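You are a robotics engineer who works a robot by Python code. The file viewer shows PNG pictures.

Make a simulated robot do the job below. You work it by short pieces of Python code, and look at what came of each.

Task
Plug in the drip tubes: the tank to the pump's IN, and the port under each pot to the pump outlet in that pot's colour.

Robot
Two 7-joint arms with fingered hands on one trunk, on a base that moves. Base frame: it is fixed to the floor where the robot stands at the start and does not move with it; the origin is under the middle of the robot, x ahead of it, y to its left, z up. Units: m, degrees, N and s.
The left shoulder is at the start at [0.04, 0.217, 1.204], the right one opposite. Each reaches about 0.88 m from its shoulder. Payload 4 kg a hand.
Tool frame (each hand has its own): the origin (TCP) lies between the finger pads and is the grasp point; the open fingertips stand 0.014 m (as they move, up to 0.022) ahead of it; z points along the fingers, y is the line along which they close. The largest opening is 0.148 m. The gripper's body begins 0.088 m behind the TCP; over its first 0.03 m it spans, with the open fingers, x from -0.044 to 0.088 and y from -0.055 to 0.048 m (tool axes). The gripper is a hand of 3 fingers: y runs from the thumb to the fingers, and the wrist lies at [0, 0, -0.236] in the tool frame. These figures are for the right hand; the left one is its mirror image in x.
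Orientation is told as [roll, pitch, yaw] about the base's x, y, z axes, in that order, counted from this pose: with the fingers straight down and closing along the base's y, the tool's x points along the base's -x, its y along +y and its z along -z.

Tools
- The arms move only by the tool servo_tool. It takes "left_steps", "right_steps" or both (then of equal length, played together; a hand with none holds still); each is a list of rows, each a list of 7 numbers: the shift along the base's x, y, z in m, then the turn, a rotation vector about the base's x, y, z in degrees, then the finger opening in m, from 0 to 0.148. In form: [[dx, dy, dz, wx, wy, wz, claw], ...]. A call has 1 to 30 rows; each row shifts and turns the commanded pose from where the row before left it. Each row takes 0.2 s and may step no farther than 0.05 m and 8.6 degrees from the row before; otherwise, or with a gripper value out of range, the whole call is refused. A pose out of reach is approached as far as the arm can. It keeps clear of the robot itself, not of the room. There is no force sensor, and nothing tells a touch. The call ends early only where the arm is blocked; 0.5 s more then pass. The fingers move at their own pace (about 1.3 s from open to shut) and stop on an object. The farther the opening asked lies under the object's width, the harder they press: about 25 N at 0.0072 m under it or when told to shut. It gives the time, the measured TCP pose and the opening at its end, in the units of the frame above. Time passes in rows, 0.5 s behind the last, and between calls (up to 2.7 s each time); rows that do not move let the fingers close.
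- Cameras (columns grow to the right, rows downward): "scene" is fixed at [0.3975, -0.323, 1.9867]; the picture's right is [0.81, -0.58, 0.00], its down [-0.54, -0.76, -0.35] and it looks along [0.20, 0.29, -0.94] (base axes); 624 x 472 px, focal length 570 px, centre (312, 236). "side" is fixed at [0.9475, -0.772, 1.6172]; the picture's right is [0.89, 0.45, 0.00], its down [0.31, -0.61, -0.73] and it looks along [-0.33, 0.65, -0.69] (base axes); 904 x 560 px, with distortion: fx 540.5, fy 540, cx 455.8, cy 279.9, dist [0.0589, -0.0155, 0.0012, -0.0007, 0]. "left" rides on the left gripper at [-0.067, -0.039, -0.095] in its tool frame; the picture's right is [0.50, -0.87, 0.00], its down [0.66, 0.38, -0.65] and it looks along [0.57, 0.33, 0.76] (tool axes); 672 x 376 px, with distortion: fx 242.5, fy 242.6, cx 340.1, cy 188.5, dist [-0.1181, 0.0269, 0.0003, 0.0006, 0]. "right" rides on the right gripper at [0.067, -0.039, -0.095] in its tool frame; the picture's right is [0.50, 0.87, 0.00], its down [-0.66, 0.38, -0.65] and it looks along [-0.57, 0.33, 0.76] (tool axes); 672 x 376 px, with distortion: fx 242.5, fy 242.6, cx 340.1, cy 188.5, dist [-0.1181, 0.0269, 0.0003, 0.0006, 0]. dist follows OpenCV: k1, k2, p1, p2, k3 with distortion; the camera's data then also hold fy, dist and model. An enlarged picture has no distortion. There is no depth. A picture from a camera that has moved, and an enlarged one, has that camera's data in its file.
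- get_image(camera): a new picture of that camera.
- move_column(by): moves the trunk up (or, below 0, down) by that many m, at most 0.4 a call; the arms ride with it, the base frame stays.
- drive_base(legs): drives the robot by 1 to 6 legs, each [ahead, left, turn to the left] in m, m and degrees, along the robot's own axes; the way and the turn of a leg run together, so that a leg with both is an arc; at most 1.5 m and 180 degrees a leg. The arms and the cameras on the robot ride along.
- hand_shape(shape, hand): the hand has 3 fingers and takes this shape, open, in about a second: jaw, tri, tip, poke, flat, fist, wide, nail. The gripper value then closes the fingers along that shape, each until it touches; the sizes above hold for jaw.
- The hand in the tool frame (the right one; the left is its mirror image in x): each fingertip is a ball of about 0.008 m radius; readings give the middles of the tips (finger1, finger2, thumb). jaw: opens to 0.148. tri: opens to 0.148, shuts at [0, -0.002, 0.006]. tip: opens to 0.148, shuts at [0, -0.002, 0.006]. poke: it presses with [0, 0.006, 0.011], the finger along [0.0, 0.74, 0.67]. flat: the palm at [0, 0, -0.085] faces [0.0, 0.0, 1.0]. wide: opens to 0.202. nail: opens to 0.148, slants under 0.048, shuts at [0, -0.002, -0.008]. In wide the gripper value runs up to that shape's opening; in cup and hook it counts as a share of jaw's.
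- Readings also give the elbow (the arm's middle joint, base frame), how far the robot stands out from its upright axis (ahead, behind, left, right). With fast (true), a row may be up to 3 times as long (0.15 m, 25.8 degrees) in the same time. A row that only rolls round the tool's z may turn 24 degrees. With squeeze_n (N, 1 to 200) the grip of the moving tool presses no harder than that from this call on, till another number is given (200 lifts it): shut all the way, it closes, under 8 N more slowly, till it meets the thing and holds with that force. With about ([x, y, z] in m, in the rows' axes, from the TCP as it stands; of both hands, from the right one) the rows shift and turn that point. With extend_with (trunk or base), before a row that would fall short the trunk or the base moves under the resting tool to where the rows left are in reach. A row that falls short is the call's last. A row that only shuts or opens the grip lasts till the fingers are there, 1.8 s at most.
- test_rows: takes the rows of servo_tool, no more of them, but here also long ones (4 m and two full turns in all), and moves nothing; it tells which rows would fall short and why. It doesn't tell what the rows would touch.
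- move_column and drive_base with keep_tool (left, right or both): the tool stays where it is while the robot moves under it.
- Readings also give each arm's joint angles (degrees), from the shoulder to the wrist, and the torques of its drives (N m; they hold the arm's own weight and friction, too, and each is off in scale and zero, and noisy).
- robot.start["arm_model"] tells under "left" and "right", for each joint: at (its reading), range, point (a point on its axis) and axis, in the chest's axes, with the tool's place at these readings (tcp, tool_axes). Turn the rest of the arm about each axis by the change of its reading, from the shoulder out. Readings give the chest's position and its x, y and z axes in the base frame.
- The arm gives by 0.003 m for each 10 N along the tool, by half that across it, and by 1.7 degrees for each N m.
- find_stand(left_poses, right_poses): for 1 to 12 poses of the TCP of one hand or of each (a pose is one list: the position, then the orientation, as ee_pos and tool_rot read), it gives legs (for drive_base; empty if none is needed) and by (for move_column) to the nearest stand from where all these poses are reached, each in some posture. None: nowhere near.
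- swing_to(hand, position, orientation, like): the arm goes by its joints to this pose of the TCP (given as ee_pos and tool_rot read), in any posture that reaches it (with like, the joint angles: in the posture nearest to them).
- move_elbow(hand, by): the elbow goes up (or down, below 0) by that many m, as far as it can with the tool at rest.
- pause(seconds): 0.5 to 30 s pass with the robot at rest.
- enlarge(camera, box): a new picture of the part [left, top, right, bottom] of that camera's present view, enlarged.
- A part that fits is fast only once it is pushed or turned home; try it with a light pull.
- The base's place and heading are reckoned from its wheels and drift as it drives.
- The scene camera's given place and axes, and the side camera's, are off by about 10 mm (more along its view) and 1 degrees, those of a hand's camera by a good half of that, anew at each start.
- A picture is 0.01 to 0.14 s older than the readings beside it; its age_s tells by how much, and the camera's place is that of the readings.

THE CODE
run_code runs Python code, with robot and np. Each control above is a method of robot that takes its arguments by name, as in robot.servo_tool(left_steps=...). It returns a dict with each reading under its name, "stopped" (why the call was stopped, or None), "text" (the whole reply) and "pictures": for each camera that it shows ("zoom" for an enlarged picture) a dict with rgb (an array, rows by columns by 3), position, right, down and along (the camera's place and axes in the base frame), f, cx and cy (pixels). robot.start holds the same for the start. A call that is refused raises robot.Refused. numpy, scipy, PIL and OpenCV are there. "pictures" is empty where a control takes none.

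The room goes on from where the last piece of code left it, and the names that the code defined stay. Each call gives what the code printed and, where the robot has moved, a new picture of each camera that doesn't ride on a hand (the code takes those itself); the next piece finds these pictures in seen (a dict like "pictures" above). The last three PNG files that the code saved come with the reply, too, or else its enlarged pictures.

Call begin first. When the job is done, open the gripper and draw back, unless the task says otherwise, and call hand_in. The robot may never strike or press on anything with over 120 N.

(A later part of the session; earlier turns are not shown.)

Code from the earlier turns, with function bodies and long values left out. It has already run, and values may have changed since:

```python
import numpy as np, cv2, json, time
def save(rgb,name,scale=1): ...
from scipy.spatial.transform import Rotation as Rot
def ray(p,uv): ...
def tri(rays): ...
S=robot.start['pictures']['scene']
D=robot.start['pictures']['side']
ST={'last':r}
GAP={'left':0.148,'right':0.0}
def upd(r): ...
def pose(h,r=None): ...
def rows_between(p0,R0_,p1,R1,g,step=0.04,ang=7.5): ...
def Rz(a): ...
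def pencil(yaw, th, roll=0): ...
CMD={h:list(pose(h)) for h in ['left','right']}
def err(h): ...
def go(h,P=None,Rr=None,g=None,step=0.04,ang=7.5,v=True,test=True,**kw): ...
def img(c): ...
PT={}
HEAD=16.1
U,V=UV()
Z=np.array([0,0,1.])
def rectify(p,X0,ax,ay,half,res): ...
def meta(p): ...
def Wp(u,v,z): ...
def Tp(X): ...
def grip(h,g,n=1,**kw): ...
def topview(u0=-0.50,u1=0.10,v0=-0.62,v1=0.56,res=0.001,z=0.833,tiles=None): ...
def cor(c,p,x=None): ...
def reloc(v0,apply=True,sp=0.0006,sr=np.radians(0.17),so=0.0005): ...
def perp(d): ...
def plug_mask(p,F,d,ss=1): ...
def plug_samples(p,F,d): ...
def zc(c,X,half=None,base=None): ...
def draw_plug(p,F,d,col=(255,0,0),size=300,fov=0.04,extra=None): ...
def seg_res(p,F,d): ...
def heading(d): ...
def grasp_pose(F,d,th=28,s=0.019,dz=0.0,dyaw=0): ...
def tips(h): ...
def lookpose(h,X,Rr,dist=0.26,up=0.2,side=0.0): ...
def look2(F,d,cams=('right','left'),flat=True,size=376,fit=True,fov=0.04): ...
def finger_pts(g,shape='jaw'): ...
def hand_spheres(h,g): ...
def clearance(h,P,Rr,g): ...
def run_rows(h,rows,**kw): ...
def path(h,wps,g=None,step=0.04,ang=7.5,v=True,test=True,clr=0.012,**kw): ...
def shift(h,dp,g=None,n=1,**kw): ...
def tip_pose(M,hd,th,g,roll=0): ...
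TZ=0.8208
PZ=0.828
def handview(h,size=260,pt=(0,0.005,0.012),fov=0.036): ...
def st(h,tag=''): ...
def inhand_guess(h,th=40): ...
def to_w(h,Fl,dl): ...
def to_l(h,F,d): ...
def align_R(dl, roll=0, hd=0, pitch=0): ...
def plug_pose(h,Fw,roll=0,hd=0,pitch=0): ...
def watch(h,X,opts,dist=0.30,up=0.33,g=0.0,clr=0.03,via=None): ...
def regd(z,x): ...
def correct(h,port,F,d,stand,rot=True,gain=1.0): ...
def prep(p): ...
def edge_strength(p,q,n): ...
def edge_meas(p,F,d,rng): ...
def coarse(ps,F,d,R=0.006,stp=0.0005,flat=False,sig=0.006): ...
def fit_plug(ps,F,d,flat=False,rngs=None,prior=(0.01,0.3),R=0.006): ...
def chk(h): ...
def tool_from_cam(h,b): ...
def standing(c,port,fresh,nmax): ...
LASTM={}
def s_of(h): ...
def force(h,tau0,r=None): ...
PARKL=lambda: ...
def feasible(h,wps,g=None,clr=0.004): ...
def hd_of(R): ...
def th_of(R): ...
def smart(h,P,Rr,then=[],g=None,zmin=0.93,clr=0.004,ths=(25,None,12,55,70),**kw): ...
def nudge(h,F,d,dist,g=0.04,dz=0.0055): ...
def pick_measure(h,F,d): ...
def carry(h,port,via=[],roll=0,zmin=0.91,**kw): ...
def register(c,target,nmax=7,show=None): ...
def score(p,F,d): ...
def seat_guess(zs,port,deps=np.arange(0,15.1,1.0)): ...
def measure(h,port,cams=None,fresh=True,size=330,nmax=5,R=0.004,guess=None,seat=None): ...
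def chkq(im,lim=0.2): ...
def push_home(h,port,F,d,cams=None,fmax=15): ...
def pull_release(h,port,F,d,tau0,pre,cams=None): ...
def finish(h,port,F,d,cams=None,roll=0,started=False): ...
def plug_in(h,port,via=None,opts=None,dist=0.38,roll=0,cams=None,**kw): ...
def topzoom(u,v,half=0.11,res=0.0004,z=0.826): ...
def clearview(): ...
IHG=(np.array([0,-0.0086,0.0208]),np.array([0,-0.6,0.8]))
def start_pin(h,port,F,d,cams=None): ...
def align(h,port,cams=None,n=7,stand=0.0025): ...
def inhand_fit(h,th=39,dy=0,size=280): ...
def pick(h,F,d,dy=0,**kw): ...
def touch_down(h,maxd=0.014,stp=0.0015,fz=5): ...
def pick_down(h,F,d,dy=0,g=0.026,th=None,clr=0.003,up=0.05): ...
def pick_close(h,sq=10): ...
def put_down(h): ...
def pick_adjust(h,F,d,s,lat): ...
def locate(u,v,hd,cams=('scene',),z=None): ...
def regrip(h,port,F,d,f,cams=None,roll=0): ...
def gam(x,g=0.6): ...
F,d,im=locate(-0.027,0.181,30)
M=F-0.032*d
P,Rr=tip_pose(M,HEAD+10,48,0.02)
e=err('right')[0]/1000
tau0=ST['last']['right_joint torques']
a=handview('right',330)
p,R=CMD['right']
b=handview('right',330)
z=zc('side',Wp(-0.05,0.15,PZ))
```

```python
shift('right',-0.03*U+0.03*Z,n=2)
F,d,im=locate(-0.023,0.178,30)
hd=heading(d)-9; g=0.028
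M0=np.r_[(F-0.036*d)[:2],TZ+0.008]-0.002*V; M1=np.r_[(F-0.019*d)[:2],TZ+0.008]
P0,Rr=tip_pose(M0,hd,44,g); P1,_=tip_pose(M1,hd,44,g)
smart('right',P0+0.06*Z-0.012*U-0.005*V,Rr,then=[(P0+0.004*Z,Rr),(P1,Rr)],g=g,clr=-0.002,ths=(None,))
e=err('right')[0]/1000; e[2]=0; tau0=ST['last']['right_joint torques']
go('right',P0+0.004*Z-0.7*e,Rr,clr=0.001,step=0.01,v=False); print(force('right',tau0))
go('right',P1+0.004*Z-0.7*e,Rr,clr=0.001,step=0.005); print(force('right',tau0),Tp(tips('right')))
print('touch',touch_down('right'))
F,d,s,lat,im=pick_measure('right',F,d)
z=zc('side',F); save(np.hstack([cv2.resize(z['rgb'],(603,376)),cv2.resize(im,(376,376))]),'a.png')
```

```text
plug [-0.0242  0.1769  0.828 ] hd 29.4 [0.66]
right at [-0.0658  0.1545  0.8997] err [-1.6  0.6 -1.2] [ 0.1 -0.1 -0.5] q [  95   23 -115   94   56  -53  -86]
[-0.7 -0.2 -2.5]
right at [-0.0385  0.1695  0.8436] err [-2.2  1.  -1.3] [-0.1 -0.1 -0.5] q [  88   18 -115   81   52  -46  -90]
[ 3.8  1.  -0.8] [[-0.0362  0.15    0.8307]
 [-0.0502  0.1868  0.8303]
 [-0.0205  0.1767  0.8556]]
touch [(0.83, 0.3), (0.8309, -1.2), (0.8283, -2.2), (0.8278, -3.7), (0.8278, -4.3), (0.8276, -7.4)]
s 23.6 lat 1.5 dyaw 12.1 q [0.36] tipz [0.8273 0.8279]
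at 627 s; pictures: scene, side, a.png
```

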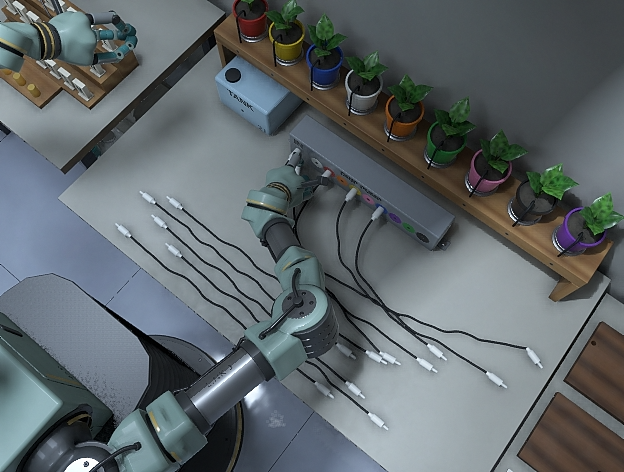

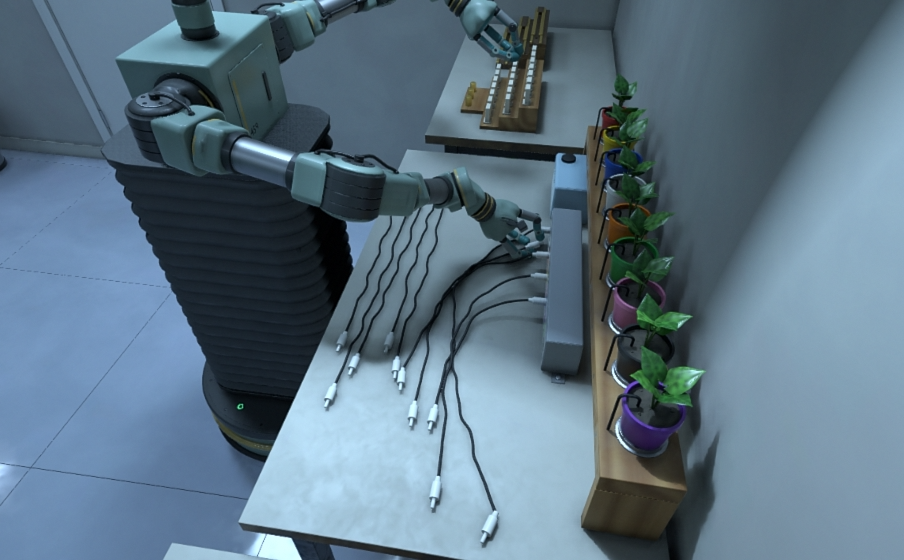

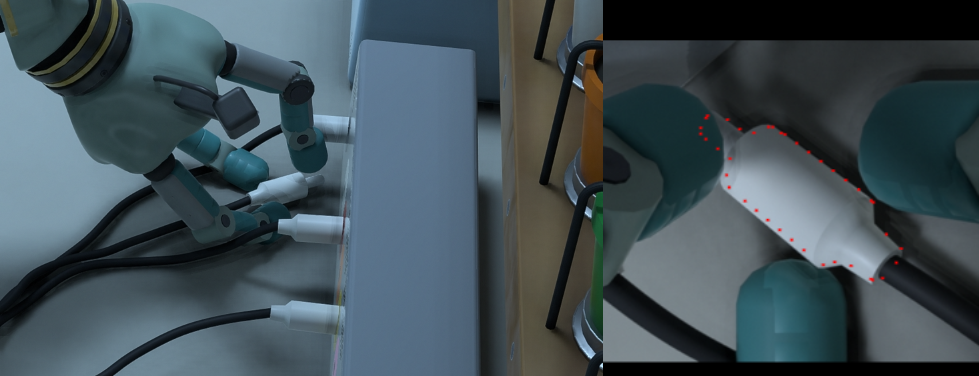

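```python
h='right'; g=0.025; dp=0.0062*(Rz(12)@U)-0.001*V
run_rows(h,[[0,0,0.009,0,0,0,GAP[h]],[0,0,0,0,0,0,g],[0,0,0,0,0,0,g],list(map(float,np.r_[dp,0,0,0,g])),[0,0,0,0,0,0,g],[0,0,-0.004,0,0,0,g]])
print('touch',touch_down(h,fz=4))
F,d,s,lat,im=pick_measure(h,F,d); st(h)
def pick_close(h,sq=10,lift=0.027):
    shift(h,-0.0016*Z,g=0.02,squeeze_n=sq); st(h,'0.02')
    shift(h,-0.001*Z,g=0.013,squeeze_n=sq); upd(robot.pause(seconds=0.5)); st(h,'0.013')
    shift(h,0.012*Z,n=4)
    if lift>0.012: shift(h,(lift-0.012)*Z,n=2)
    st(h,'up')
if s<0.0215:
    pick_close(h,lift=0.012); im2,q=inhand_fit(h,41,10); im=np.hstack([im,im2])
save(im,'a.png')
```

```text
touch [(0.8294, -1.7), (0.8289, -1.8), (0.8288, -5.1)]
s 18.4 lat 3.5 dyaw 12.3 q [0.43] tipz [0.8285 0.8292]
 gap 0.0252 [[16.9, 9.7, 5.9], [-17.6, 8.9, 5.5], [0.5, -21.0, 6.2]] z [0.8285 0.8292 0.8503] err [0.  0.3 3.1]
0.02 gap 0.0185 [[12.8, 4.6, 4.7], [-13.9, 5.3, 3.8], [0.1, -12.6, 4.5]] z [0.829  0.829  0.8414] err [-1.3  0.9  0.7]
0.013 gap 0.0171 [[12.6, 4.5, 3.3], [-13.2, 4.2, 4.1], [0.3, -10.0, 2.8]] z [0.8296 0.8292 0.8403] err [-1.5  1.3  1.3]
up gap 0.0157 [[12.5, 3.4, 4.5], [-12.9, 4.9, 4.3], [-0.2, -9.9, 2.8]] z [0.8388 0.8377 0.8495] err [-0.8  1.9 -1.5]
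inhand [-1.5 -6.2 15.2] yaw -5.8 th 40.2 [0.47] s [15.7 14.3  7.2]
at 634 s; pictures: scene, side, a.png
```

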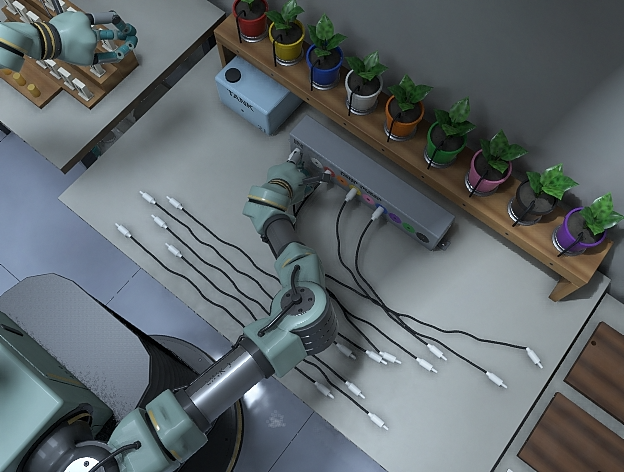

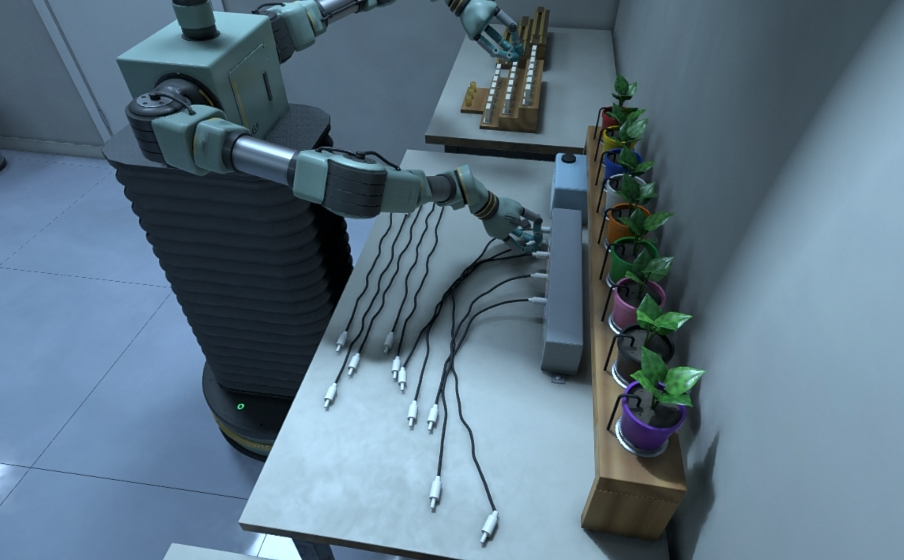

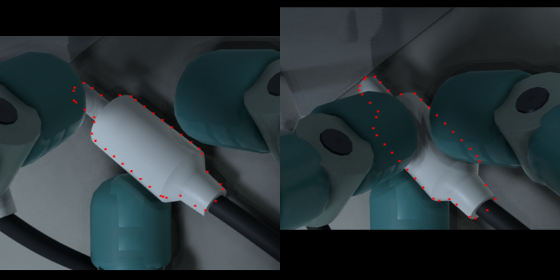

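```python
p,R=CMD['right']
path('right',[(p-0.010*U-0.008*V+0.004*Z,R),(p-0.016*U-0.014*V+0.035*Z,R)],step=0.008,clr=0.002); st('right')
im,q=inhand_fit('right',40,10)
if q>0.3: plug_in('right','p_white',via=[],zmin=0.88,ths=(None,))
```

```text
right at [-0.047   0.1563  0.8791] err [-1.   1.8 -1.7] [-0.2 -0.1 -0.4] q [  94   21 -117   88   56  -48  -89]
 gap 0.0126 [[14.2, 7.6, 6.1], [-14.0, 7.4, 7.0], [-0.2, -13.8, 5.9]] z [0.8694 0.8689 0.8849] err [-1.   1.8 -1.7]
inhand [-0.7 -6.1 16.6] yaw -3.3 th 44.7 [0.47] s [17.9 15.5  2.2]
right at [-0.0372  0.1469  0.8687] err [-0.8  2.5 -1.1] [-0.  -0.3 -0.4] q [  92   12 -116   82   63  -70  -63]
 gap 0.0124 [[12.4, 6.6, 6.3], [-13.0, 7.3, 5.8], [-0.2, -13.8, 5.9]] z [0.8596 0.8594 0.8744] err [-0.8  2.5 -1.1]
try -55 15 40 [-0.145  0.325  0.972] cam [-0.187  0.259  0.206] 0.062 table2
left at [-0.1458  0.3222  0.9703] err [ 0.1 -2.6 -1.2] [-0.4 -0.1  0.1] q [  64   55  -82  112    8  -14 -148]
>> tip [-8.5  0.2 -3.6] yaw 0.3 pitch 3.4 [0.1  0.21 0.35] IH [ 1.9 -4.  19.3] [-0.06 -0.74  0.67]
>> tip [-1.8  1.3  1.5] yaw 0.8 pitch 2.1 [0.06 0.29 0.22] IH [ 1.2 -5.7 19.5] [-0.07 -0.76  0.64]
>> tip [-3.4  2.   3.8] yaw -0.1 pitch 2.0 [0.34 0.3  0.28] IH [-1.5 -6.7 16.2] [-0.08 -0.79  0.61]
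Traceback (most recent call last):
  File "code84", line 5, in <module>
    if q>0.3: plug_in('right','p_white',via=[],zmin=0.88,ths=(None,))
              ~~~~~~~^^^^^^^^^^^^^^^^^^^^^^^^^^^^^^^^^^^^^^^^^^^^^^^^
  File "code67", line 8, in plug_in
    F,d,im=align(h,port,cams); save(im,'a.png')
           ~~~~~^^^^^^^^^^^^^
  File "code70", line 17, in align
    if sorted(q)[-2]<0.2 or (i and np.hypot(off[1],off[2])>3.5): save(np.vstack(ims[-2:]),'a.png'); raise RuntimeError('doubtful fit')
                                                                                                    ^^^^^^^^^^^^^^^^^^^^^^^^^^^^^^^^^^
RuntimeError: doubtful fit
at 646 s; pictures: scene, side, a.png
```

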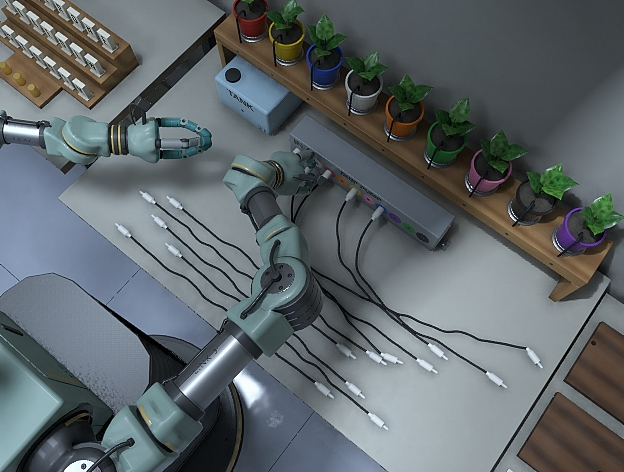

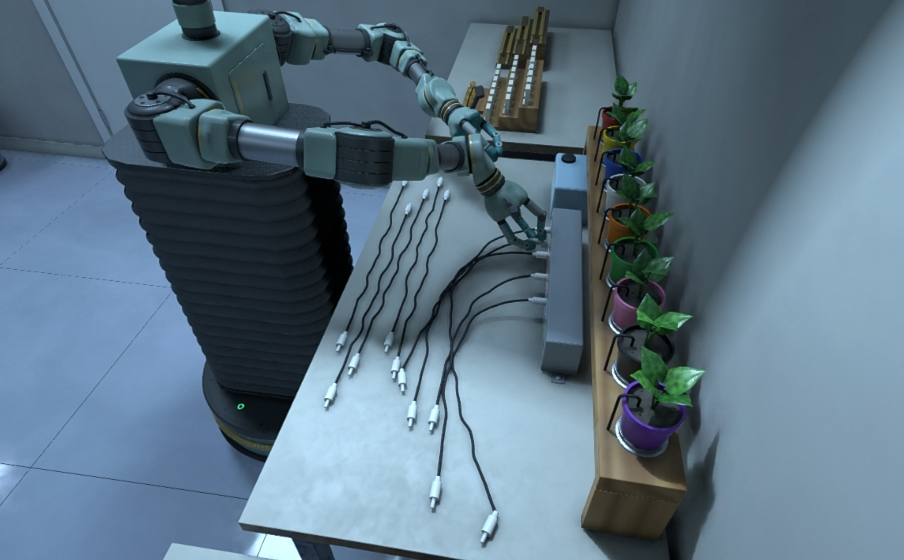

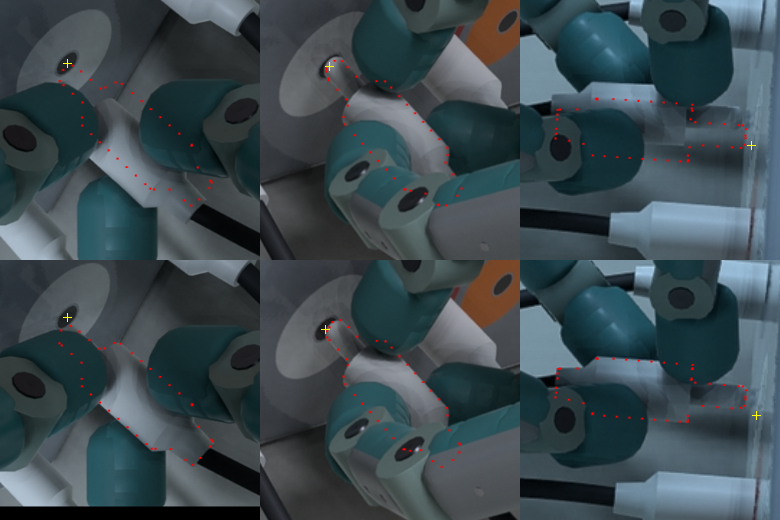

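```python
h='right'; port='p_white'
F,d,im=measure(h,port,R=0.002,size=260); correct(h,port,F,d,0.0025,rot=False)
for i in range(5):
    F,d,im=measure(h,port,R=0.003,size=260); off=LASTM['off']
    if np.hypot(off[1]+0.15,off[2]+0.15)<0.6 or sorted(LASTM['q'])[-2]<0.2: break
    correct(h,port,F,d,0.0022,rot=False,gain=0.8)
st(h); print(s_of(h)); save(im,'a.png')
```

```text
>> tip [-3.5  2.5  3.5] yaw 0.2 pitch 1.9 [0.32 0.31 0.21] IH [-1.7 -6.6 16.2] [-0.08 -0.79  0.61]
>> tip [-2.  -1.8  0.8] yaw -2.4 pitch 2.3 [0.37 0.29 0.3 ] IH [-0.6 -6.9 16.1] [-0.04 -0.79  0.61]
>> tip [-2.2 -0.6  0.3] yaw -2.4 pitch 2.4 [0.43 0.26 0.24] IH [-0.8 -6.6 16.2] [-0.04 -0.79  0.61]
>> tip [-1.7  1.  -0.3] yaw -2.2 pitch 2.2 [0.19 0.24 0.3 ] IH [-1.2 -6.9 17.1] [-0.04 -0.79  0.61]
>> tip [-2.9  0.   0.1] yaw -2.5 pitch 1.9 [0.24 0.26 0.34] IH [-1.  -6.9 16.7] [-0.03 -0.79  0.61]
 gap 0.0132 [[13.3, 7.1, 5.9], [-12.9, 6.9, 6.0], [-0.2, -13.8, 5.9]] z [0.8611 0.861  0.8744] err [-1.1  2.2 -1. ]
[18.1 17.   1.2]
at 650 s; pictures: scene, side, a.png
```

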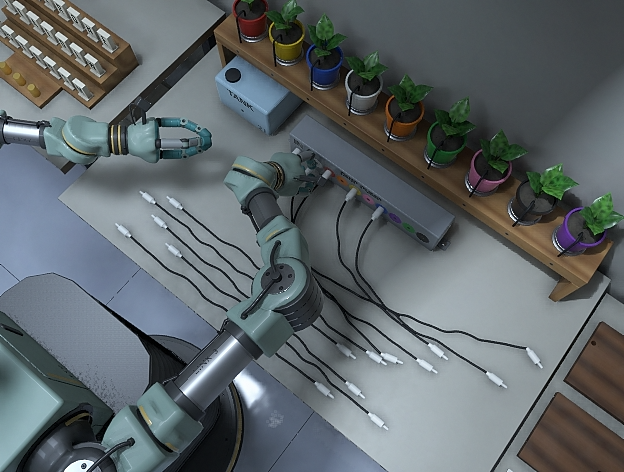

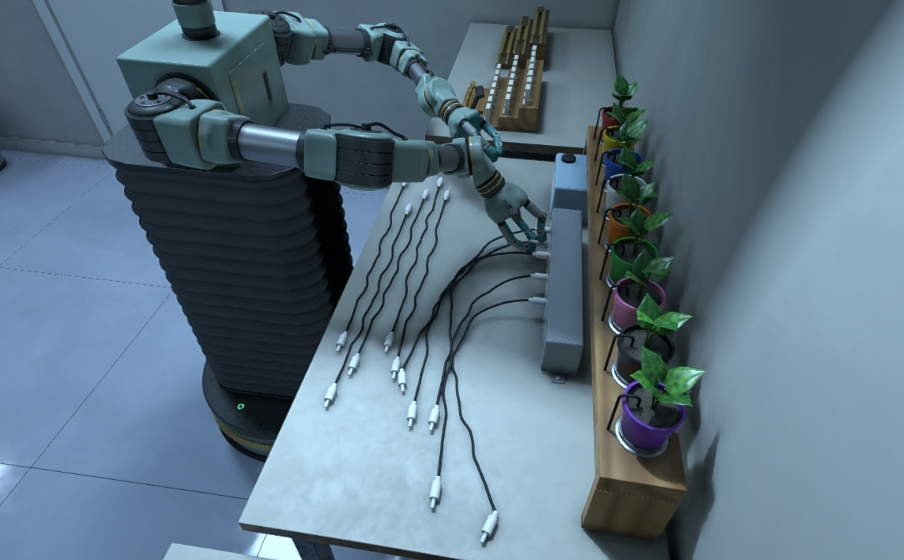

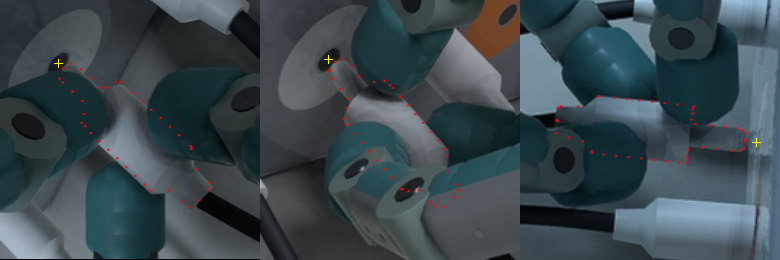

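```python
tau0=ST['last'][h+'_joint torques']
shift(h,0.0072*U-0.0002*Z,n=4); print(force(h,tau0)); st(h)
F,d,im=measure(h,port,R=0.002,size=260); ims=[im]
if LASTM['off'][0]>2.2 and np.hypot(*LASTM['off'][1:])<1.0:
    M=tips(h)[:2].mean(0); arm=pose(h)[0]-M; Rw=Rot.from_rotvec(-np.radians(14)*V).as_matrix()
    run_rows(h,rows_between(np.zeros(3),np.eye(3),Rw@arm-arm+0.002*U,Rw,GAP[h],0.002,2.5)); print(force(h,tau0)); st(h)
    F,d,im=measure(h,port,size=260,seat=(1,9)); ims.append(im); print(s_of(h))
save(np.vstack(ims),'a.png')
```

```text
[ 3.3  1.4 -2.8]
 gap 0.0124 [[12.7, 8.2, 6.9], [-12.9, 6.9, 6.0], [-0.2, -13.8, 5.9]] z [0.8587 0.86   0.8734] err [-2.1  2.8 -1.8]
>> tip [ 3.4  2.3 -2.2] yaw -1.7 pitch 4.1 [0.32 0.12 0.31] IH [-2.7 -5.5 17.1] [-0.05 -0.81  0.59]
at 653 s; pictures: scene, side, a.png
```

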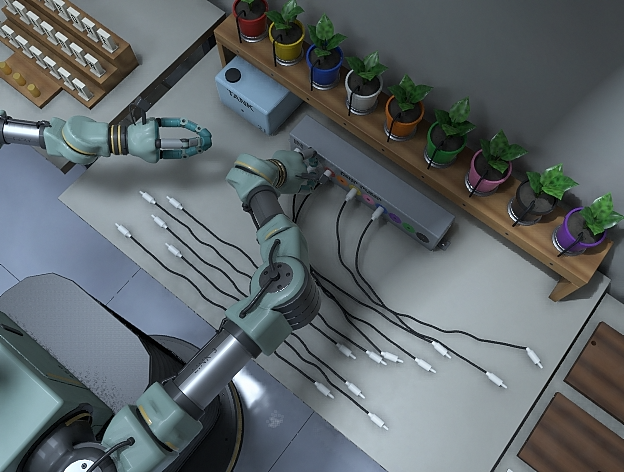

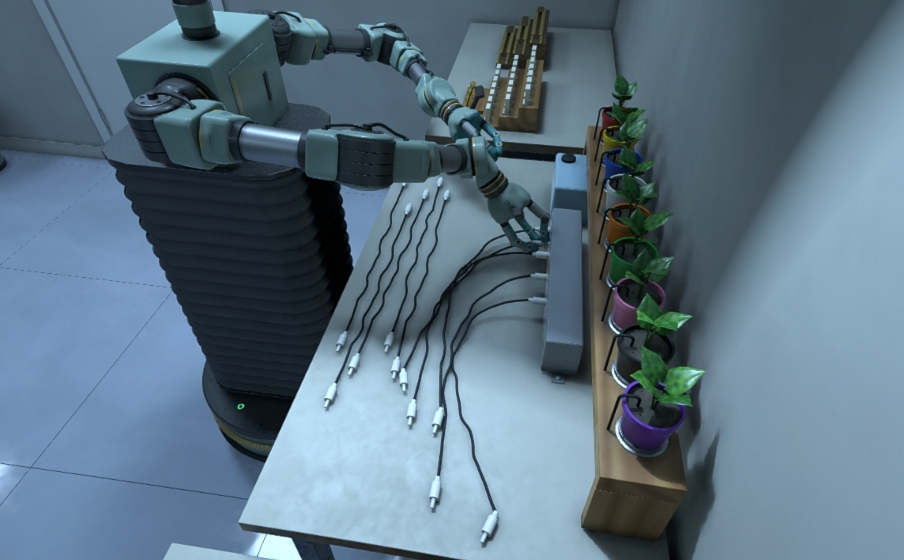

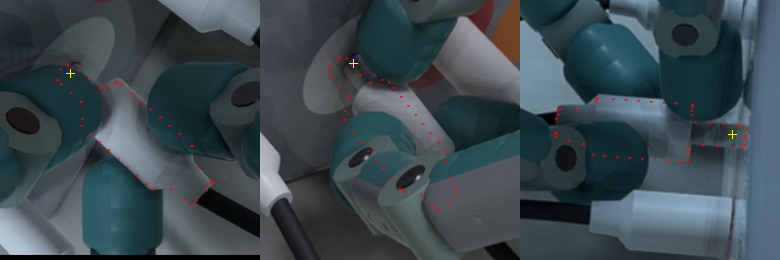

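```python
F,d,im=measure(h,port,size=260,seat=(-1,6)); ims=[im]
if LASTM['off'][0]>2.2 and np.hypot(*LASTM['off'][1:])<1.2:
    M=tips(h)[:2].mean(0); arm=pose(h)[0]-M; Rw=Rot.from_rotvec(-np.radians(14)*V).as_matrix()
    run_rows(h,rows_between(np.zeros(3),np.eye(3),Rw@arm-arm+0.002*U+0.0007*Z,Rw,GAP[h],0.002,2.5)); print(force(h,tau0)); st(h)
    F,d,im=measure(h,port,size=260,seat=(1,9)); ims.append(im); print(s_of(h))
    if LASTM['off'][0]>2.5 and np.hypot(*LASTM['off'][1:])<1.2:
        tau0=ST['last'][h+'_joint torques']; shift(h,0.006*U,n=3); f=force(h,tau0); print(f); st(h)
        F,d,im=measure(h,port,size=260,seat=(2,12)); ims.append(im); print(s_of(h))
save(np.vstack(ims),'a.png')
```

```text
>> tip [ 3.   0.  -0.7] yaw -2.4 pitch 1.9 [0.42 0.18 0.17] IH [-0.3 -6.5 15.5] [-0.04 -0.79  0.62]
[ 4.5  0.3 -0.1]
 gap 0.0122 [[11.9, 7.2, 5.6], [-13.6, 8.5, 5.8], [-0.2, -13.8, 5.9]] z [0.8607 0.8597 0.8775] err [-1.2  1.  -1.8]
>> tip [ 4.3 -0.2 -0.2] yaw -1.5 pitch 4.2 [0.32 0.35 0.22] IH [-1.3 -2.7 18.5] [-0.05 -0.65  0.76]
[16.9 16.3  2.4]
[ 3.5  1.4 -0.2]
 gap 0.0128 [[13.3, 6.7, 6.0], [-11.4, 8.1, 6.0], [-0.2, -13.8, 5.9]] z [0.861  0.86   0.8776] err [-3.8  1.6 -1.7]
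>> tip [ 7.8 -0.5  0.2] yaw -3.0 pitch 2.1 [0.23 0.25 0.26] IH [-0.5 -2.4 18.4] [-0.03 -0.62  0.78]
[15.7 15.9  2.6]
at 656 s; pictures: scene, side, a.png
```

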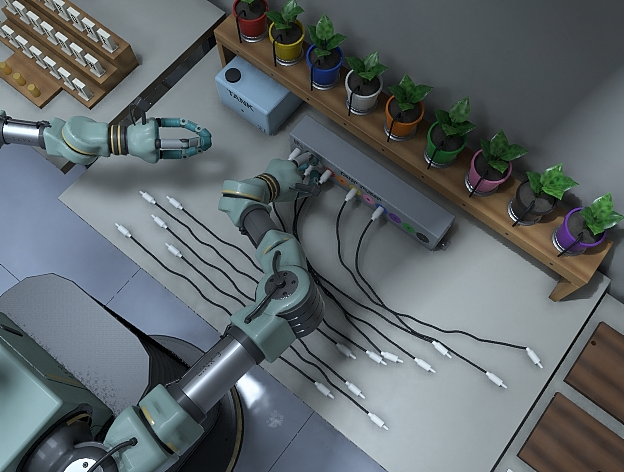

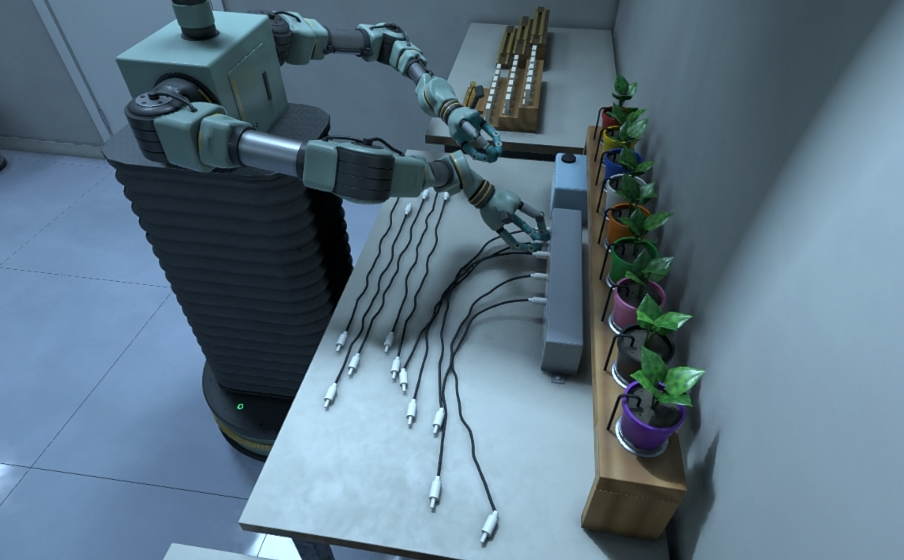

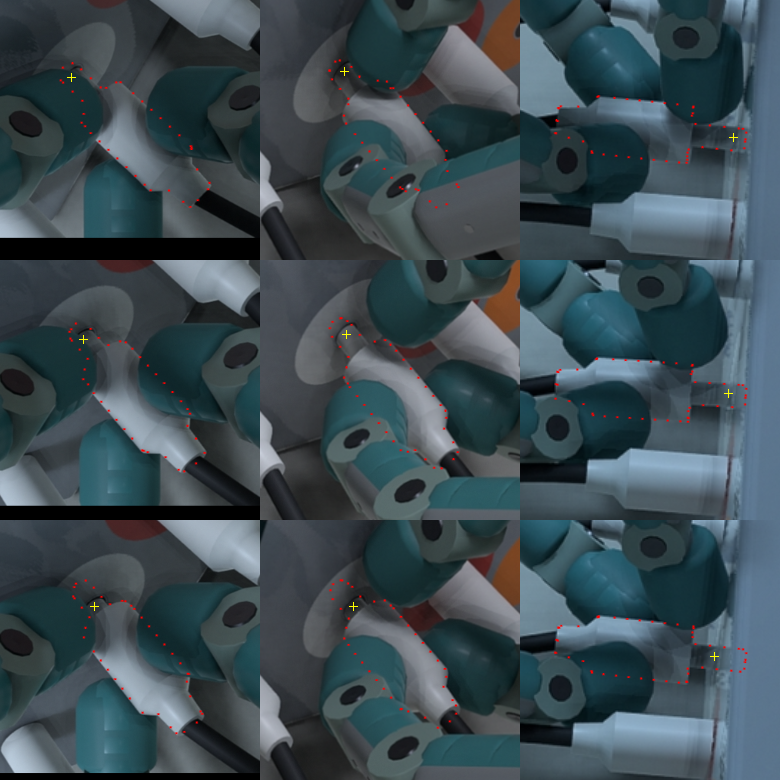

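```python
GO=0.025
def regrip(h,port,F,d,f,cams=None,roll=0):
    dep=LASTM['off'][0]
    if f[0]>3: shift(h,-min(0.004,0.0005*f[0])*U)
    if GAP[h]<0.02: grip(h,GO)
    F,d,im=measure(h,port,cams,size=260,seat=(max(0,dep-4),min(14.7,dep+4))); chkq(im,0.28); dep=LASTM['off'][0]
    Rt=pose(h)[1]; p=LASTM['p']
    Rn=align_R(IHG[1],roll); Pn=F-Rn@IHG[0]
    rows=rows_between(p,Rt,Pn,Rn,GO,0.006,4); run_rows(h,rows+[[0,0,0,0,0,0,GO]])
    grip(h,0.011,squeeze_n=12); upd(robot.pause(seconds=0.5)); st(h,'regrip')
    F,d,im=measure(h,port,cams,size=260,seat=(max(0,dep-2.1),min(14.7,dep+2.1))); print('s',s_of(h)); chkq(im)
    return F,d,im
shift(h,-0.002*U); finish(h,port,F,d,started=True)
```

```text
>> tip [ 8.1 -0.  -0.3] yaw -2.1 pitch 0.2 [0.25 0.27 0.26] IH [-0.4 -1.9 18.6] [-0.04 -0.59  0.8 ]
Traceback (most recent call last):
  File "code88", line 14, in <module>
    shift(h,-0.002*U); finish(h,port,F,d,started=True)
                       ~~~~~~^^^^^^^^^^^^^^^^^^^^^^^^^
  File "code64", line 53, in finish
    F,d,im=regrip(h,port,F,d,f,cams,roll)
           ~~~~~~^^^^^^^^^^^^^^^^^^^^^^^^
  File "code88", line 7, in regrip
    F,d,im=measure(h,port,cams,size=260,seat=(max(0,dep-4),min(14.7,dep+4))); chkq(im,0.28); dep=LASTM['off'][0]
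                                                                              ~~~~^^^^^^^^^
  File "code64", line 4, in chkq
    if sorted(LASTM['q'])[-1]<lim or np.hypot(off[1],off[2])>1.6: save(im,'a.png'); raise RuntimeError('doubtful fit')
                                                                                    ^^^^^^^^^^^^^^^^^^^^^^^^^^^^^^^^^^
RuntimeError: doubtful fit
at 658 s; pictures: scene, side, a.png
```

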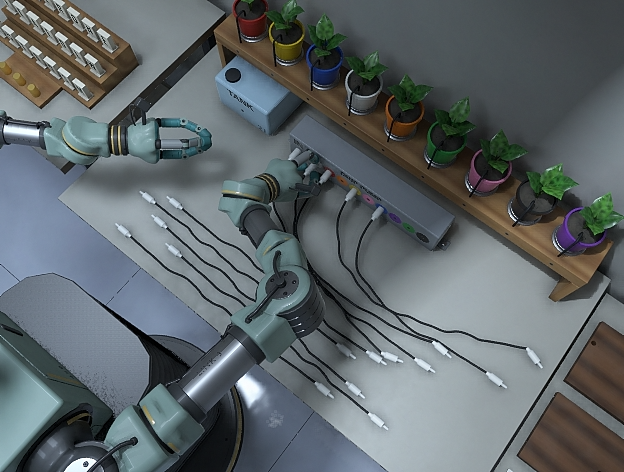

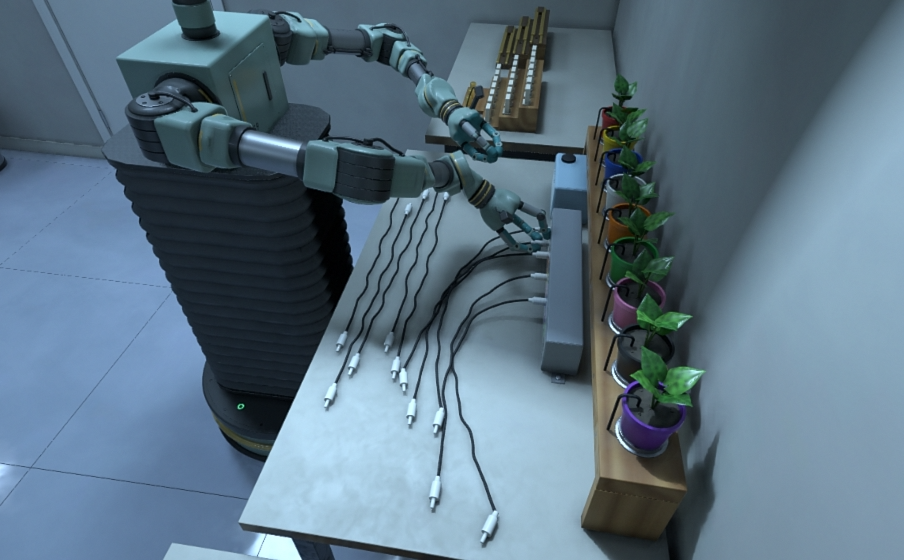

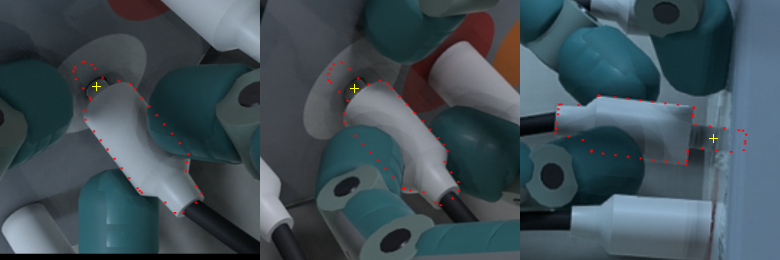

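```python
def chkq(im,lim=0.2):
    off=LASTM['off']
    if sorted(LASTM['q'])[-1]<0.2 or np.mean(LASTM['q'])<0.17 or np.hypot(off[1],off[2])>1.6: save(im,'a.png'); raise RuntimeError('doubtful fit')
finish(h,port,F,d,started=True)
```

```text
>> tip [ 7.9 -0.5  0.2] yaw -3.8 pitch 1.7 [0.31 0.37 0.24] IH [-0.3 -1.9 18.4] [-0.01 -0.62  0.79]
regrip gap 0.0122 [[13.0, 7.1, 6.2], [-12.9, 5.6, 6.5], [-0.7, -12.2, 5.2]] z [0.8574 0.8584 0.8735] err [-2.3  1.4 -1.2]
>> tip [ 7.7 -0.1 -0.4] yaw -2.3 pitch -1.6 [0.33 0.3  0.12] IH [ 0.1 -9.  20.9] [ 0.04 -0.58  0.82]
s [20.8 20.7 11.1]
force [11.8  2.  -3.9]
>> tip [ 9.4  0.2 -0.1] yaw -0.6 pitch 3.2 [0.16 0.29 0.26] IH [ 0.3 -4.1 17. ] [ 0.01 -0.65  0.76]
force [ 9.2  0.5 -2.4]
>> tip [ 9.2  0.5 -0.9] yaw -0.1 pitch -0.9 [0.31 0.12 0.19] IH [ 0.5 -1.6 13.4] [-0.   -0.59  0.81]
force [11.6  1.9 -4.5]
>> tip [ 9.4  0.7 -1. ] yaw 0.2 pitch -1.9 [0.32 0.13 0.14] IH [ 0.5 -0.1 12. ] [-0.01 -0.57  0.82]
force [14.5  2.4 -5.1]
>> tip [ 9.4  0.7 -1.2] yaw 0.4 pitch -2.4 [0.32 0.15 0.14] IH [ 0.5  0.4 11.7] [-0.01 -0.57  0.82]
force [21.1  3.6 -7.1]
>> tip [ 9.4  1.  -1.6] yaw 1.0 pitch -3.9 [0.32 0.09 0.14] IH [ 0.4  1.4 11. ] [-0.03 -0.55  0.84]
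Traceback (most recent call last):
  File "code89", line 5, in <module>
    finish(h,port,F,d,started=True)
    ~~~~~~^^^^^^^^^^^^^^^^^^^^^^^^^
  File "code64", line 54, in finish
    F,d,im,tau0,pre=push_home(h,port,F,d,cams); ims.append(im); STATE.update(F=F,d=d,tau0=tau0,pre=pre)
                    ~~~~~~~~~^^^^^^^^^^^^^^^^^
  File "code64", line 31, in push_home
    F,d,im=measure(h,port,cams,size=260,seat=(last-0.7,14.8)); dep=LASTM['off'][0]; chkq(im)
                                                                                    ~~~~^^^^
  File "code89", line 4, in chkq
    if sorted(LASTM['q'])[-1]<0.2 or np.mean(LASTM['q'])<0.17 or np.hypot(off[1],off[2])>1.6: save(im,'a.png'); raise RuntimeError('doubtful fit')
                                                                                                                ^^^^^^^^^^^^^^^^^^^^^^^^^^^^^^^^^^
RuntimeError: doubtful fit
at 667 s; pictures: scene, side, a.png
```

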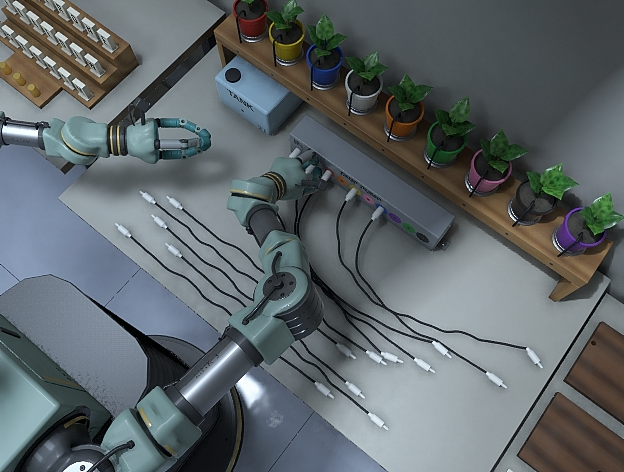

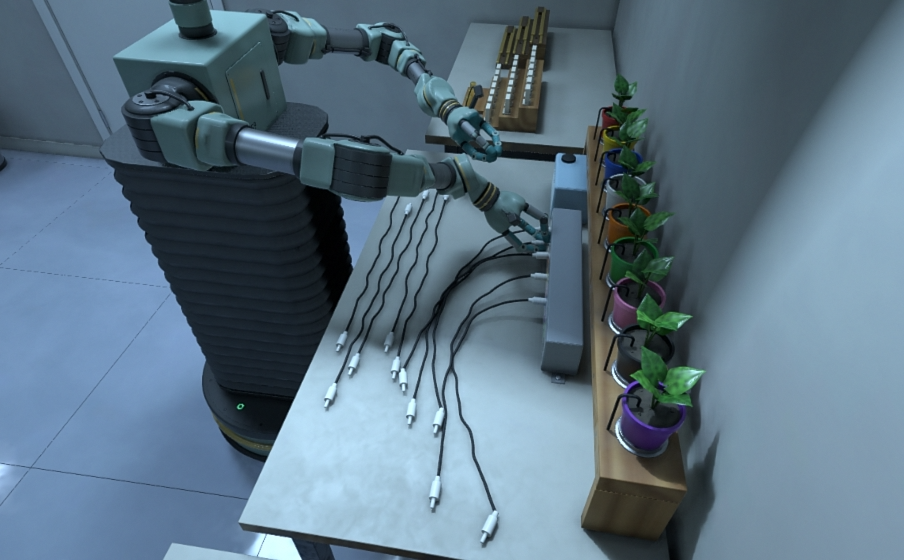

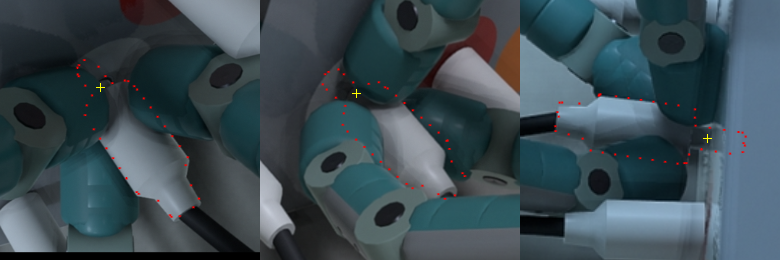

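```python
shift(h,-0.009*U,n=3)
def regrip(h,port,F,d,f,cams=None,roll=0):
    dep=LASTM['off'][0]
    if f[0]>3: shift(h,-min(0.004,0.0005*f[0])*U)
    if GAP[h]<0.02: grip(h,GO)
    F,d,im=measure(h,port,cams,size=260,seat=(max(0,dep-4),min(14.7,dep+4))); chkq(im); dep=LASTM['off'][0]
    Rt=pose(h)[1]; p=LASTM['p']
    Rn=align_R(IHG[1],roll); Pn=PT[port]+(dep/1000-0.0139)*U-Rn@IHG[0]-0.0007*Z
    rows=rows_between(p,Rt,Pn,Rn,GO,0.006,4); run_rows(h,rows+[[0,0,0,0,0,0,GO]])
    grip(h,0.019,squeeze_n=14); grip(h,0.0,squeeze_n=14); upd(robot.pause(seconds=0.5)); st(h,'regrip')
    F,d,im=measure(h,port,cams,size=260,seat=(max(0,dep-2.1),min(14.7,dep+2.1))); print('s',s_of(h)); chkq(im)
    return F,d,im
def push_home(h,port,F,d,cams=None,fmax=16):
    tau0=ST['last'][h+'_joint torques']; tot=0; dep0=LASTM['off'][0]; last=dep0
    stp=(14.1-dep0)/1000+0.006
    for i in range(5):
        shift(h,stp*U,n=max(2,int(stp/0.002))); tot+=stp; f=force(h,tau0); print('force',f)
        F,d,im=measure(h,port,cams,size=260,seat=(last-0.7,14.8)); dep=LASTM['off'][0]; chkq(im); s=s_of(h); print('s',s)
        if dep>13.7 and f[0]>9: break
        if f[0]>fmax or s[2]<14.1-dep+5 or s[:2].mean()<14: break
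        last=dep; stp=0.0025
    return F,d,im,tau0,tot-(dep-dep0)/1000
LASTM['off'][0]=9.4
finish(h,port,F,d,started=True)
```

```text
>> tip [ 9.3 -0.1 -0.3] yaw -0.4 pitch 1.1 [0.39 0.43 0.29] IH [ 3.1 -4.9 14. ] [ 0.01 -0.62  0.79]
regrip gap 0.017 [[12.8, 7.3, 4.2], [-13.4, 5.9, 4.7], [0.3, -9.7, 2.8]] z [0.8595 0.8604 0.874 ] err [-3.3  2.2 -1. ]
>> tip [ 9.3  0.2 -0.2] yaw 2.0 pitch -1.2 [0.2  0.31 0.23] IH [-1.3 -7.3 18.4] [-0.04 -0.58  0.81]
s [20.6 18.4 11.4]
force [11.9  2.  -3.2]
>> tip [13.9 -0.2 -0.6] yaw -1.5 pitch -1.3 [0.28 0.26 0.16] IH [-0.5 -6.4 17.8] [ 0.02 -0.58  0.81]
s [19.8 17.7  9.9]
pull force [-6.7 -1.7  1.8]
>> tip [14.2 -0.2 -0.5] yaw -0.9 pitch -1.4 [0.28 0.22 0.14] IH [-1.  -6.7 18.5] [ 0.01 -0.58  0.82]
>> tip [14.3  0.2 -0. ] yaw -0.0 pitch -0.1 [0.2  0.32 0.43] IH [-2.4 16.9 70.9] [-0.   -0.59  0.8 ]
at 681 s; pictures: scene, side, b.png
```

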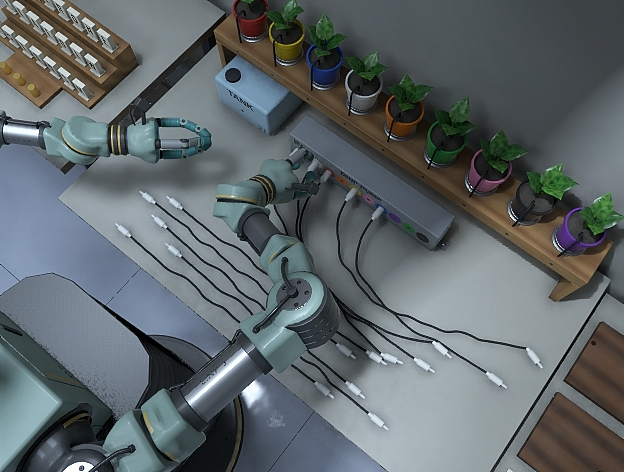

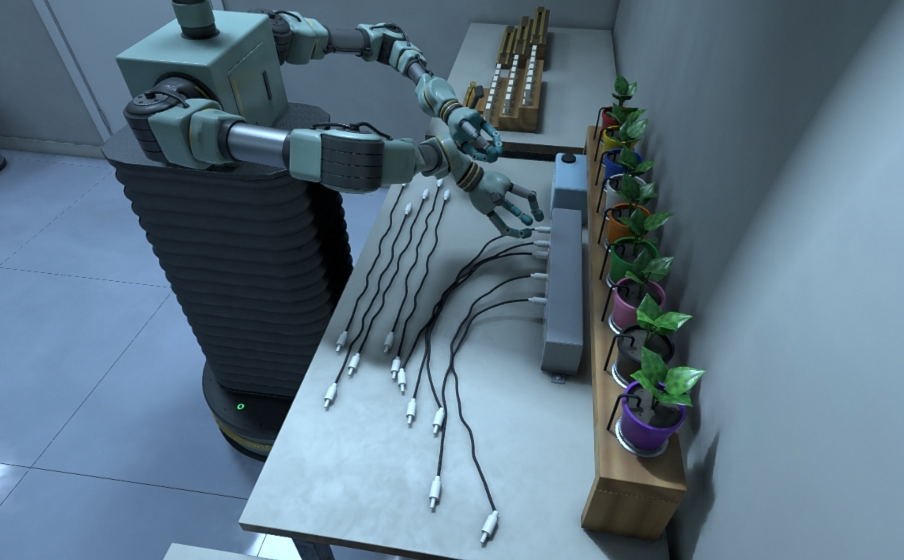

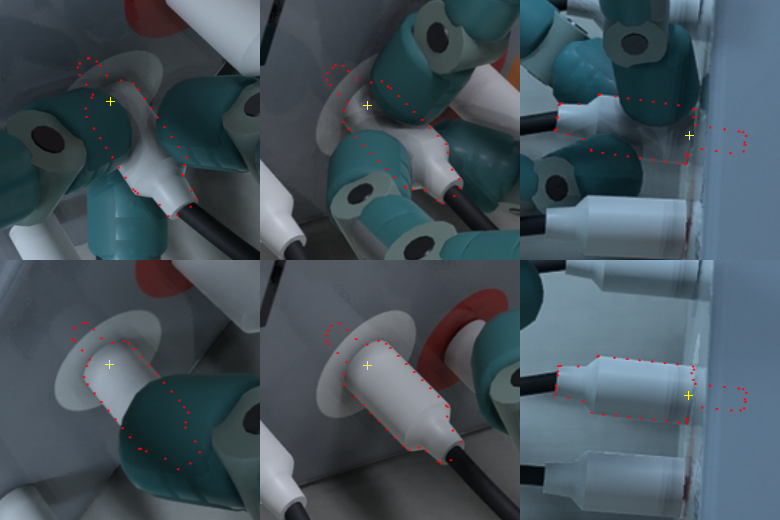

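```python
clearview(); save(topview(u0=-0.62,u1=0.03,tiles=[[0,130,452,472],[40,40,340,267],[40,245,340,472],[324,100,624,327],[324,245,624,472],[180,140,480,367]]),'a.png')
Sc=cor('scene',S); Dc=cor('side',D)
for a,b in [((171,385),(256,178)),((97,287),(327,118))]:
    X,e=tri([ray(Sc,a),ray(Dc,b)]); print(Tp(X),np.round(e,3))
print(Tp(np.array(ST['last']['chest position'])), ST['last']['stands out'])
```

```text
[-0.5537  0.0081  1.0618] [0.012 0.012]
[-0.5011  0.2206  1.0774] [0.002 0.002]
[-0.7326  0.1985  1.1575] [0.638, 0.276, 0.591, 0.802]
at 689 s; pictures: scene, side, a.png
```

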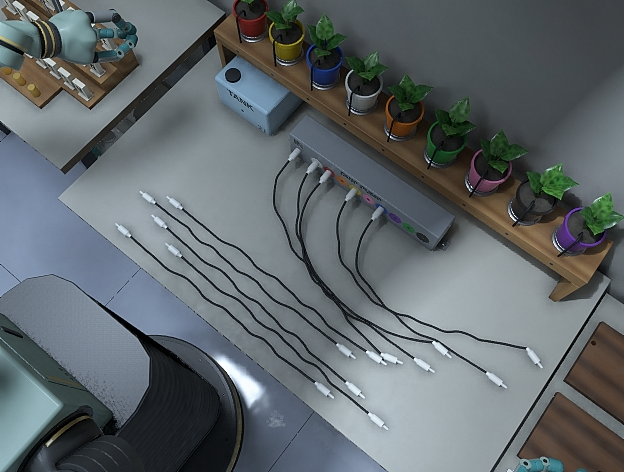

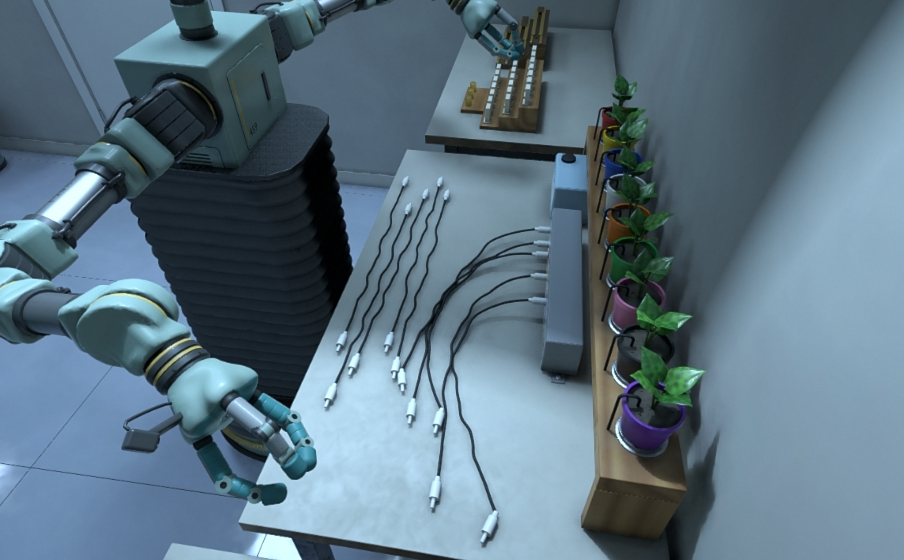

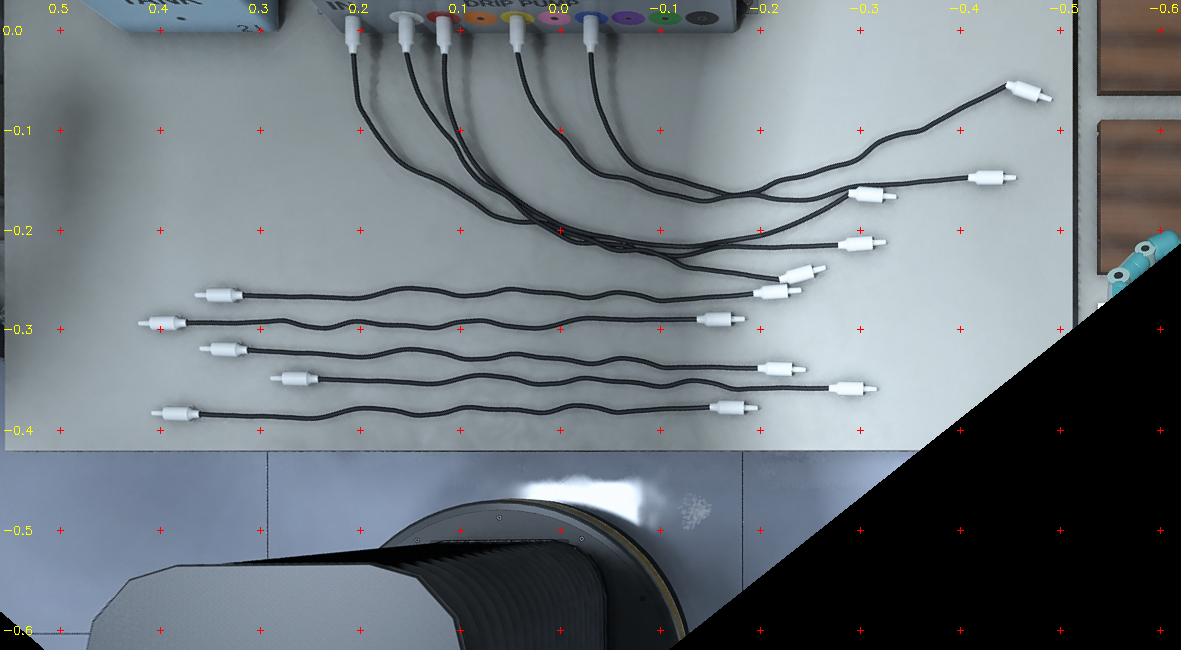

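```python
def strip(c,u,vs,hu=0.045,hv=0.06,res=0.0003,z=0.8245):
    out=[]
    for v in vs:
        X=Wp(u(v) if callable(u) else u,v,z); t=zc(c,X); im=rectify(t,X,-V,-U,hv,res)[0]; n=im.shape[0]//2; k=int(hu/res)
        out.append(gam(im[n-k:n+k],0.55))
    return np.hstack(out)
save(np.vstack([strip('scene',-0.185,[0.07,-0.05,-0.17],hu=0.06),strip('side',-0.185,[0.07,-0.05,-0.17],hu=0.06)]),'a.png')
```

```text
at 689 s; pictures: a.png
```

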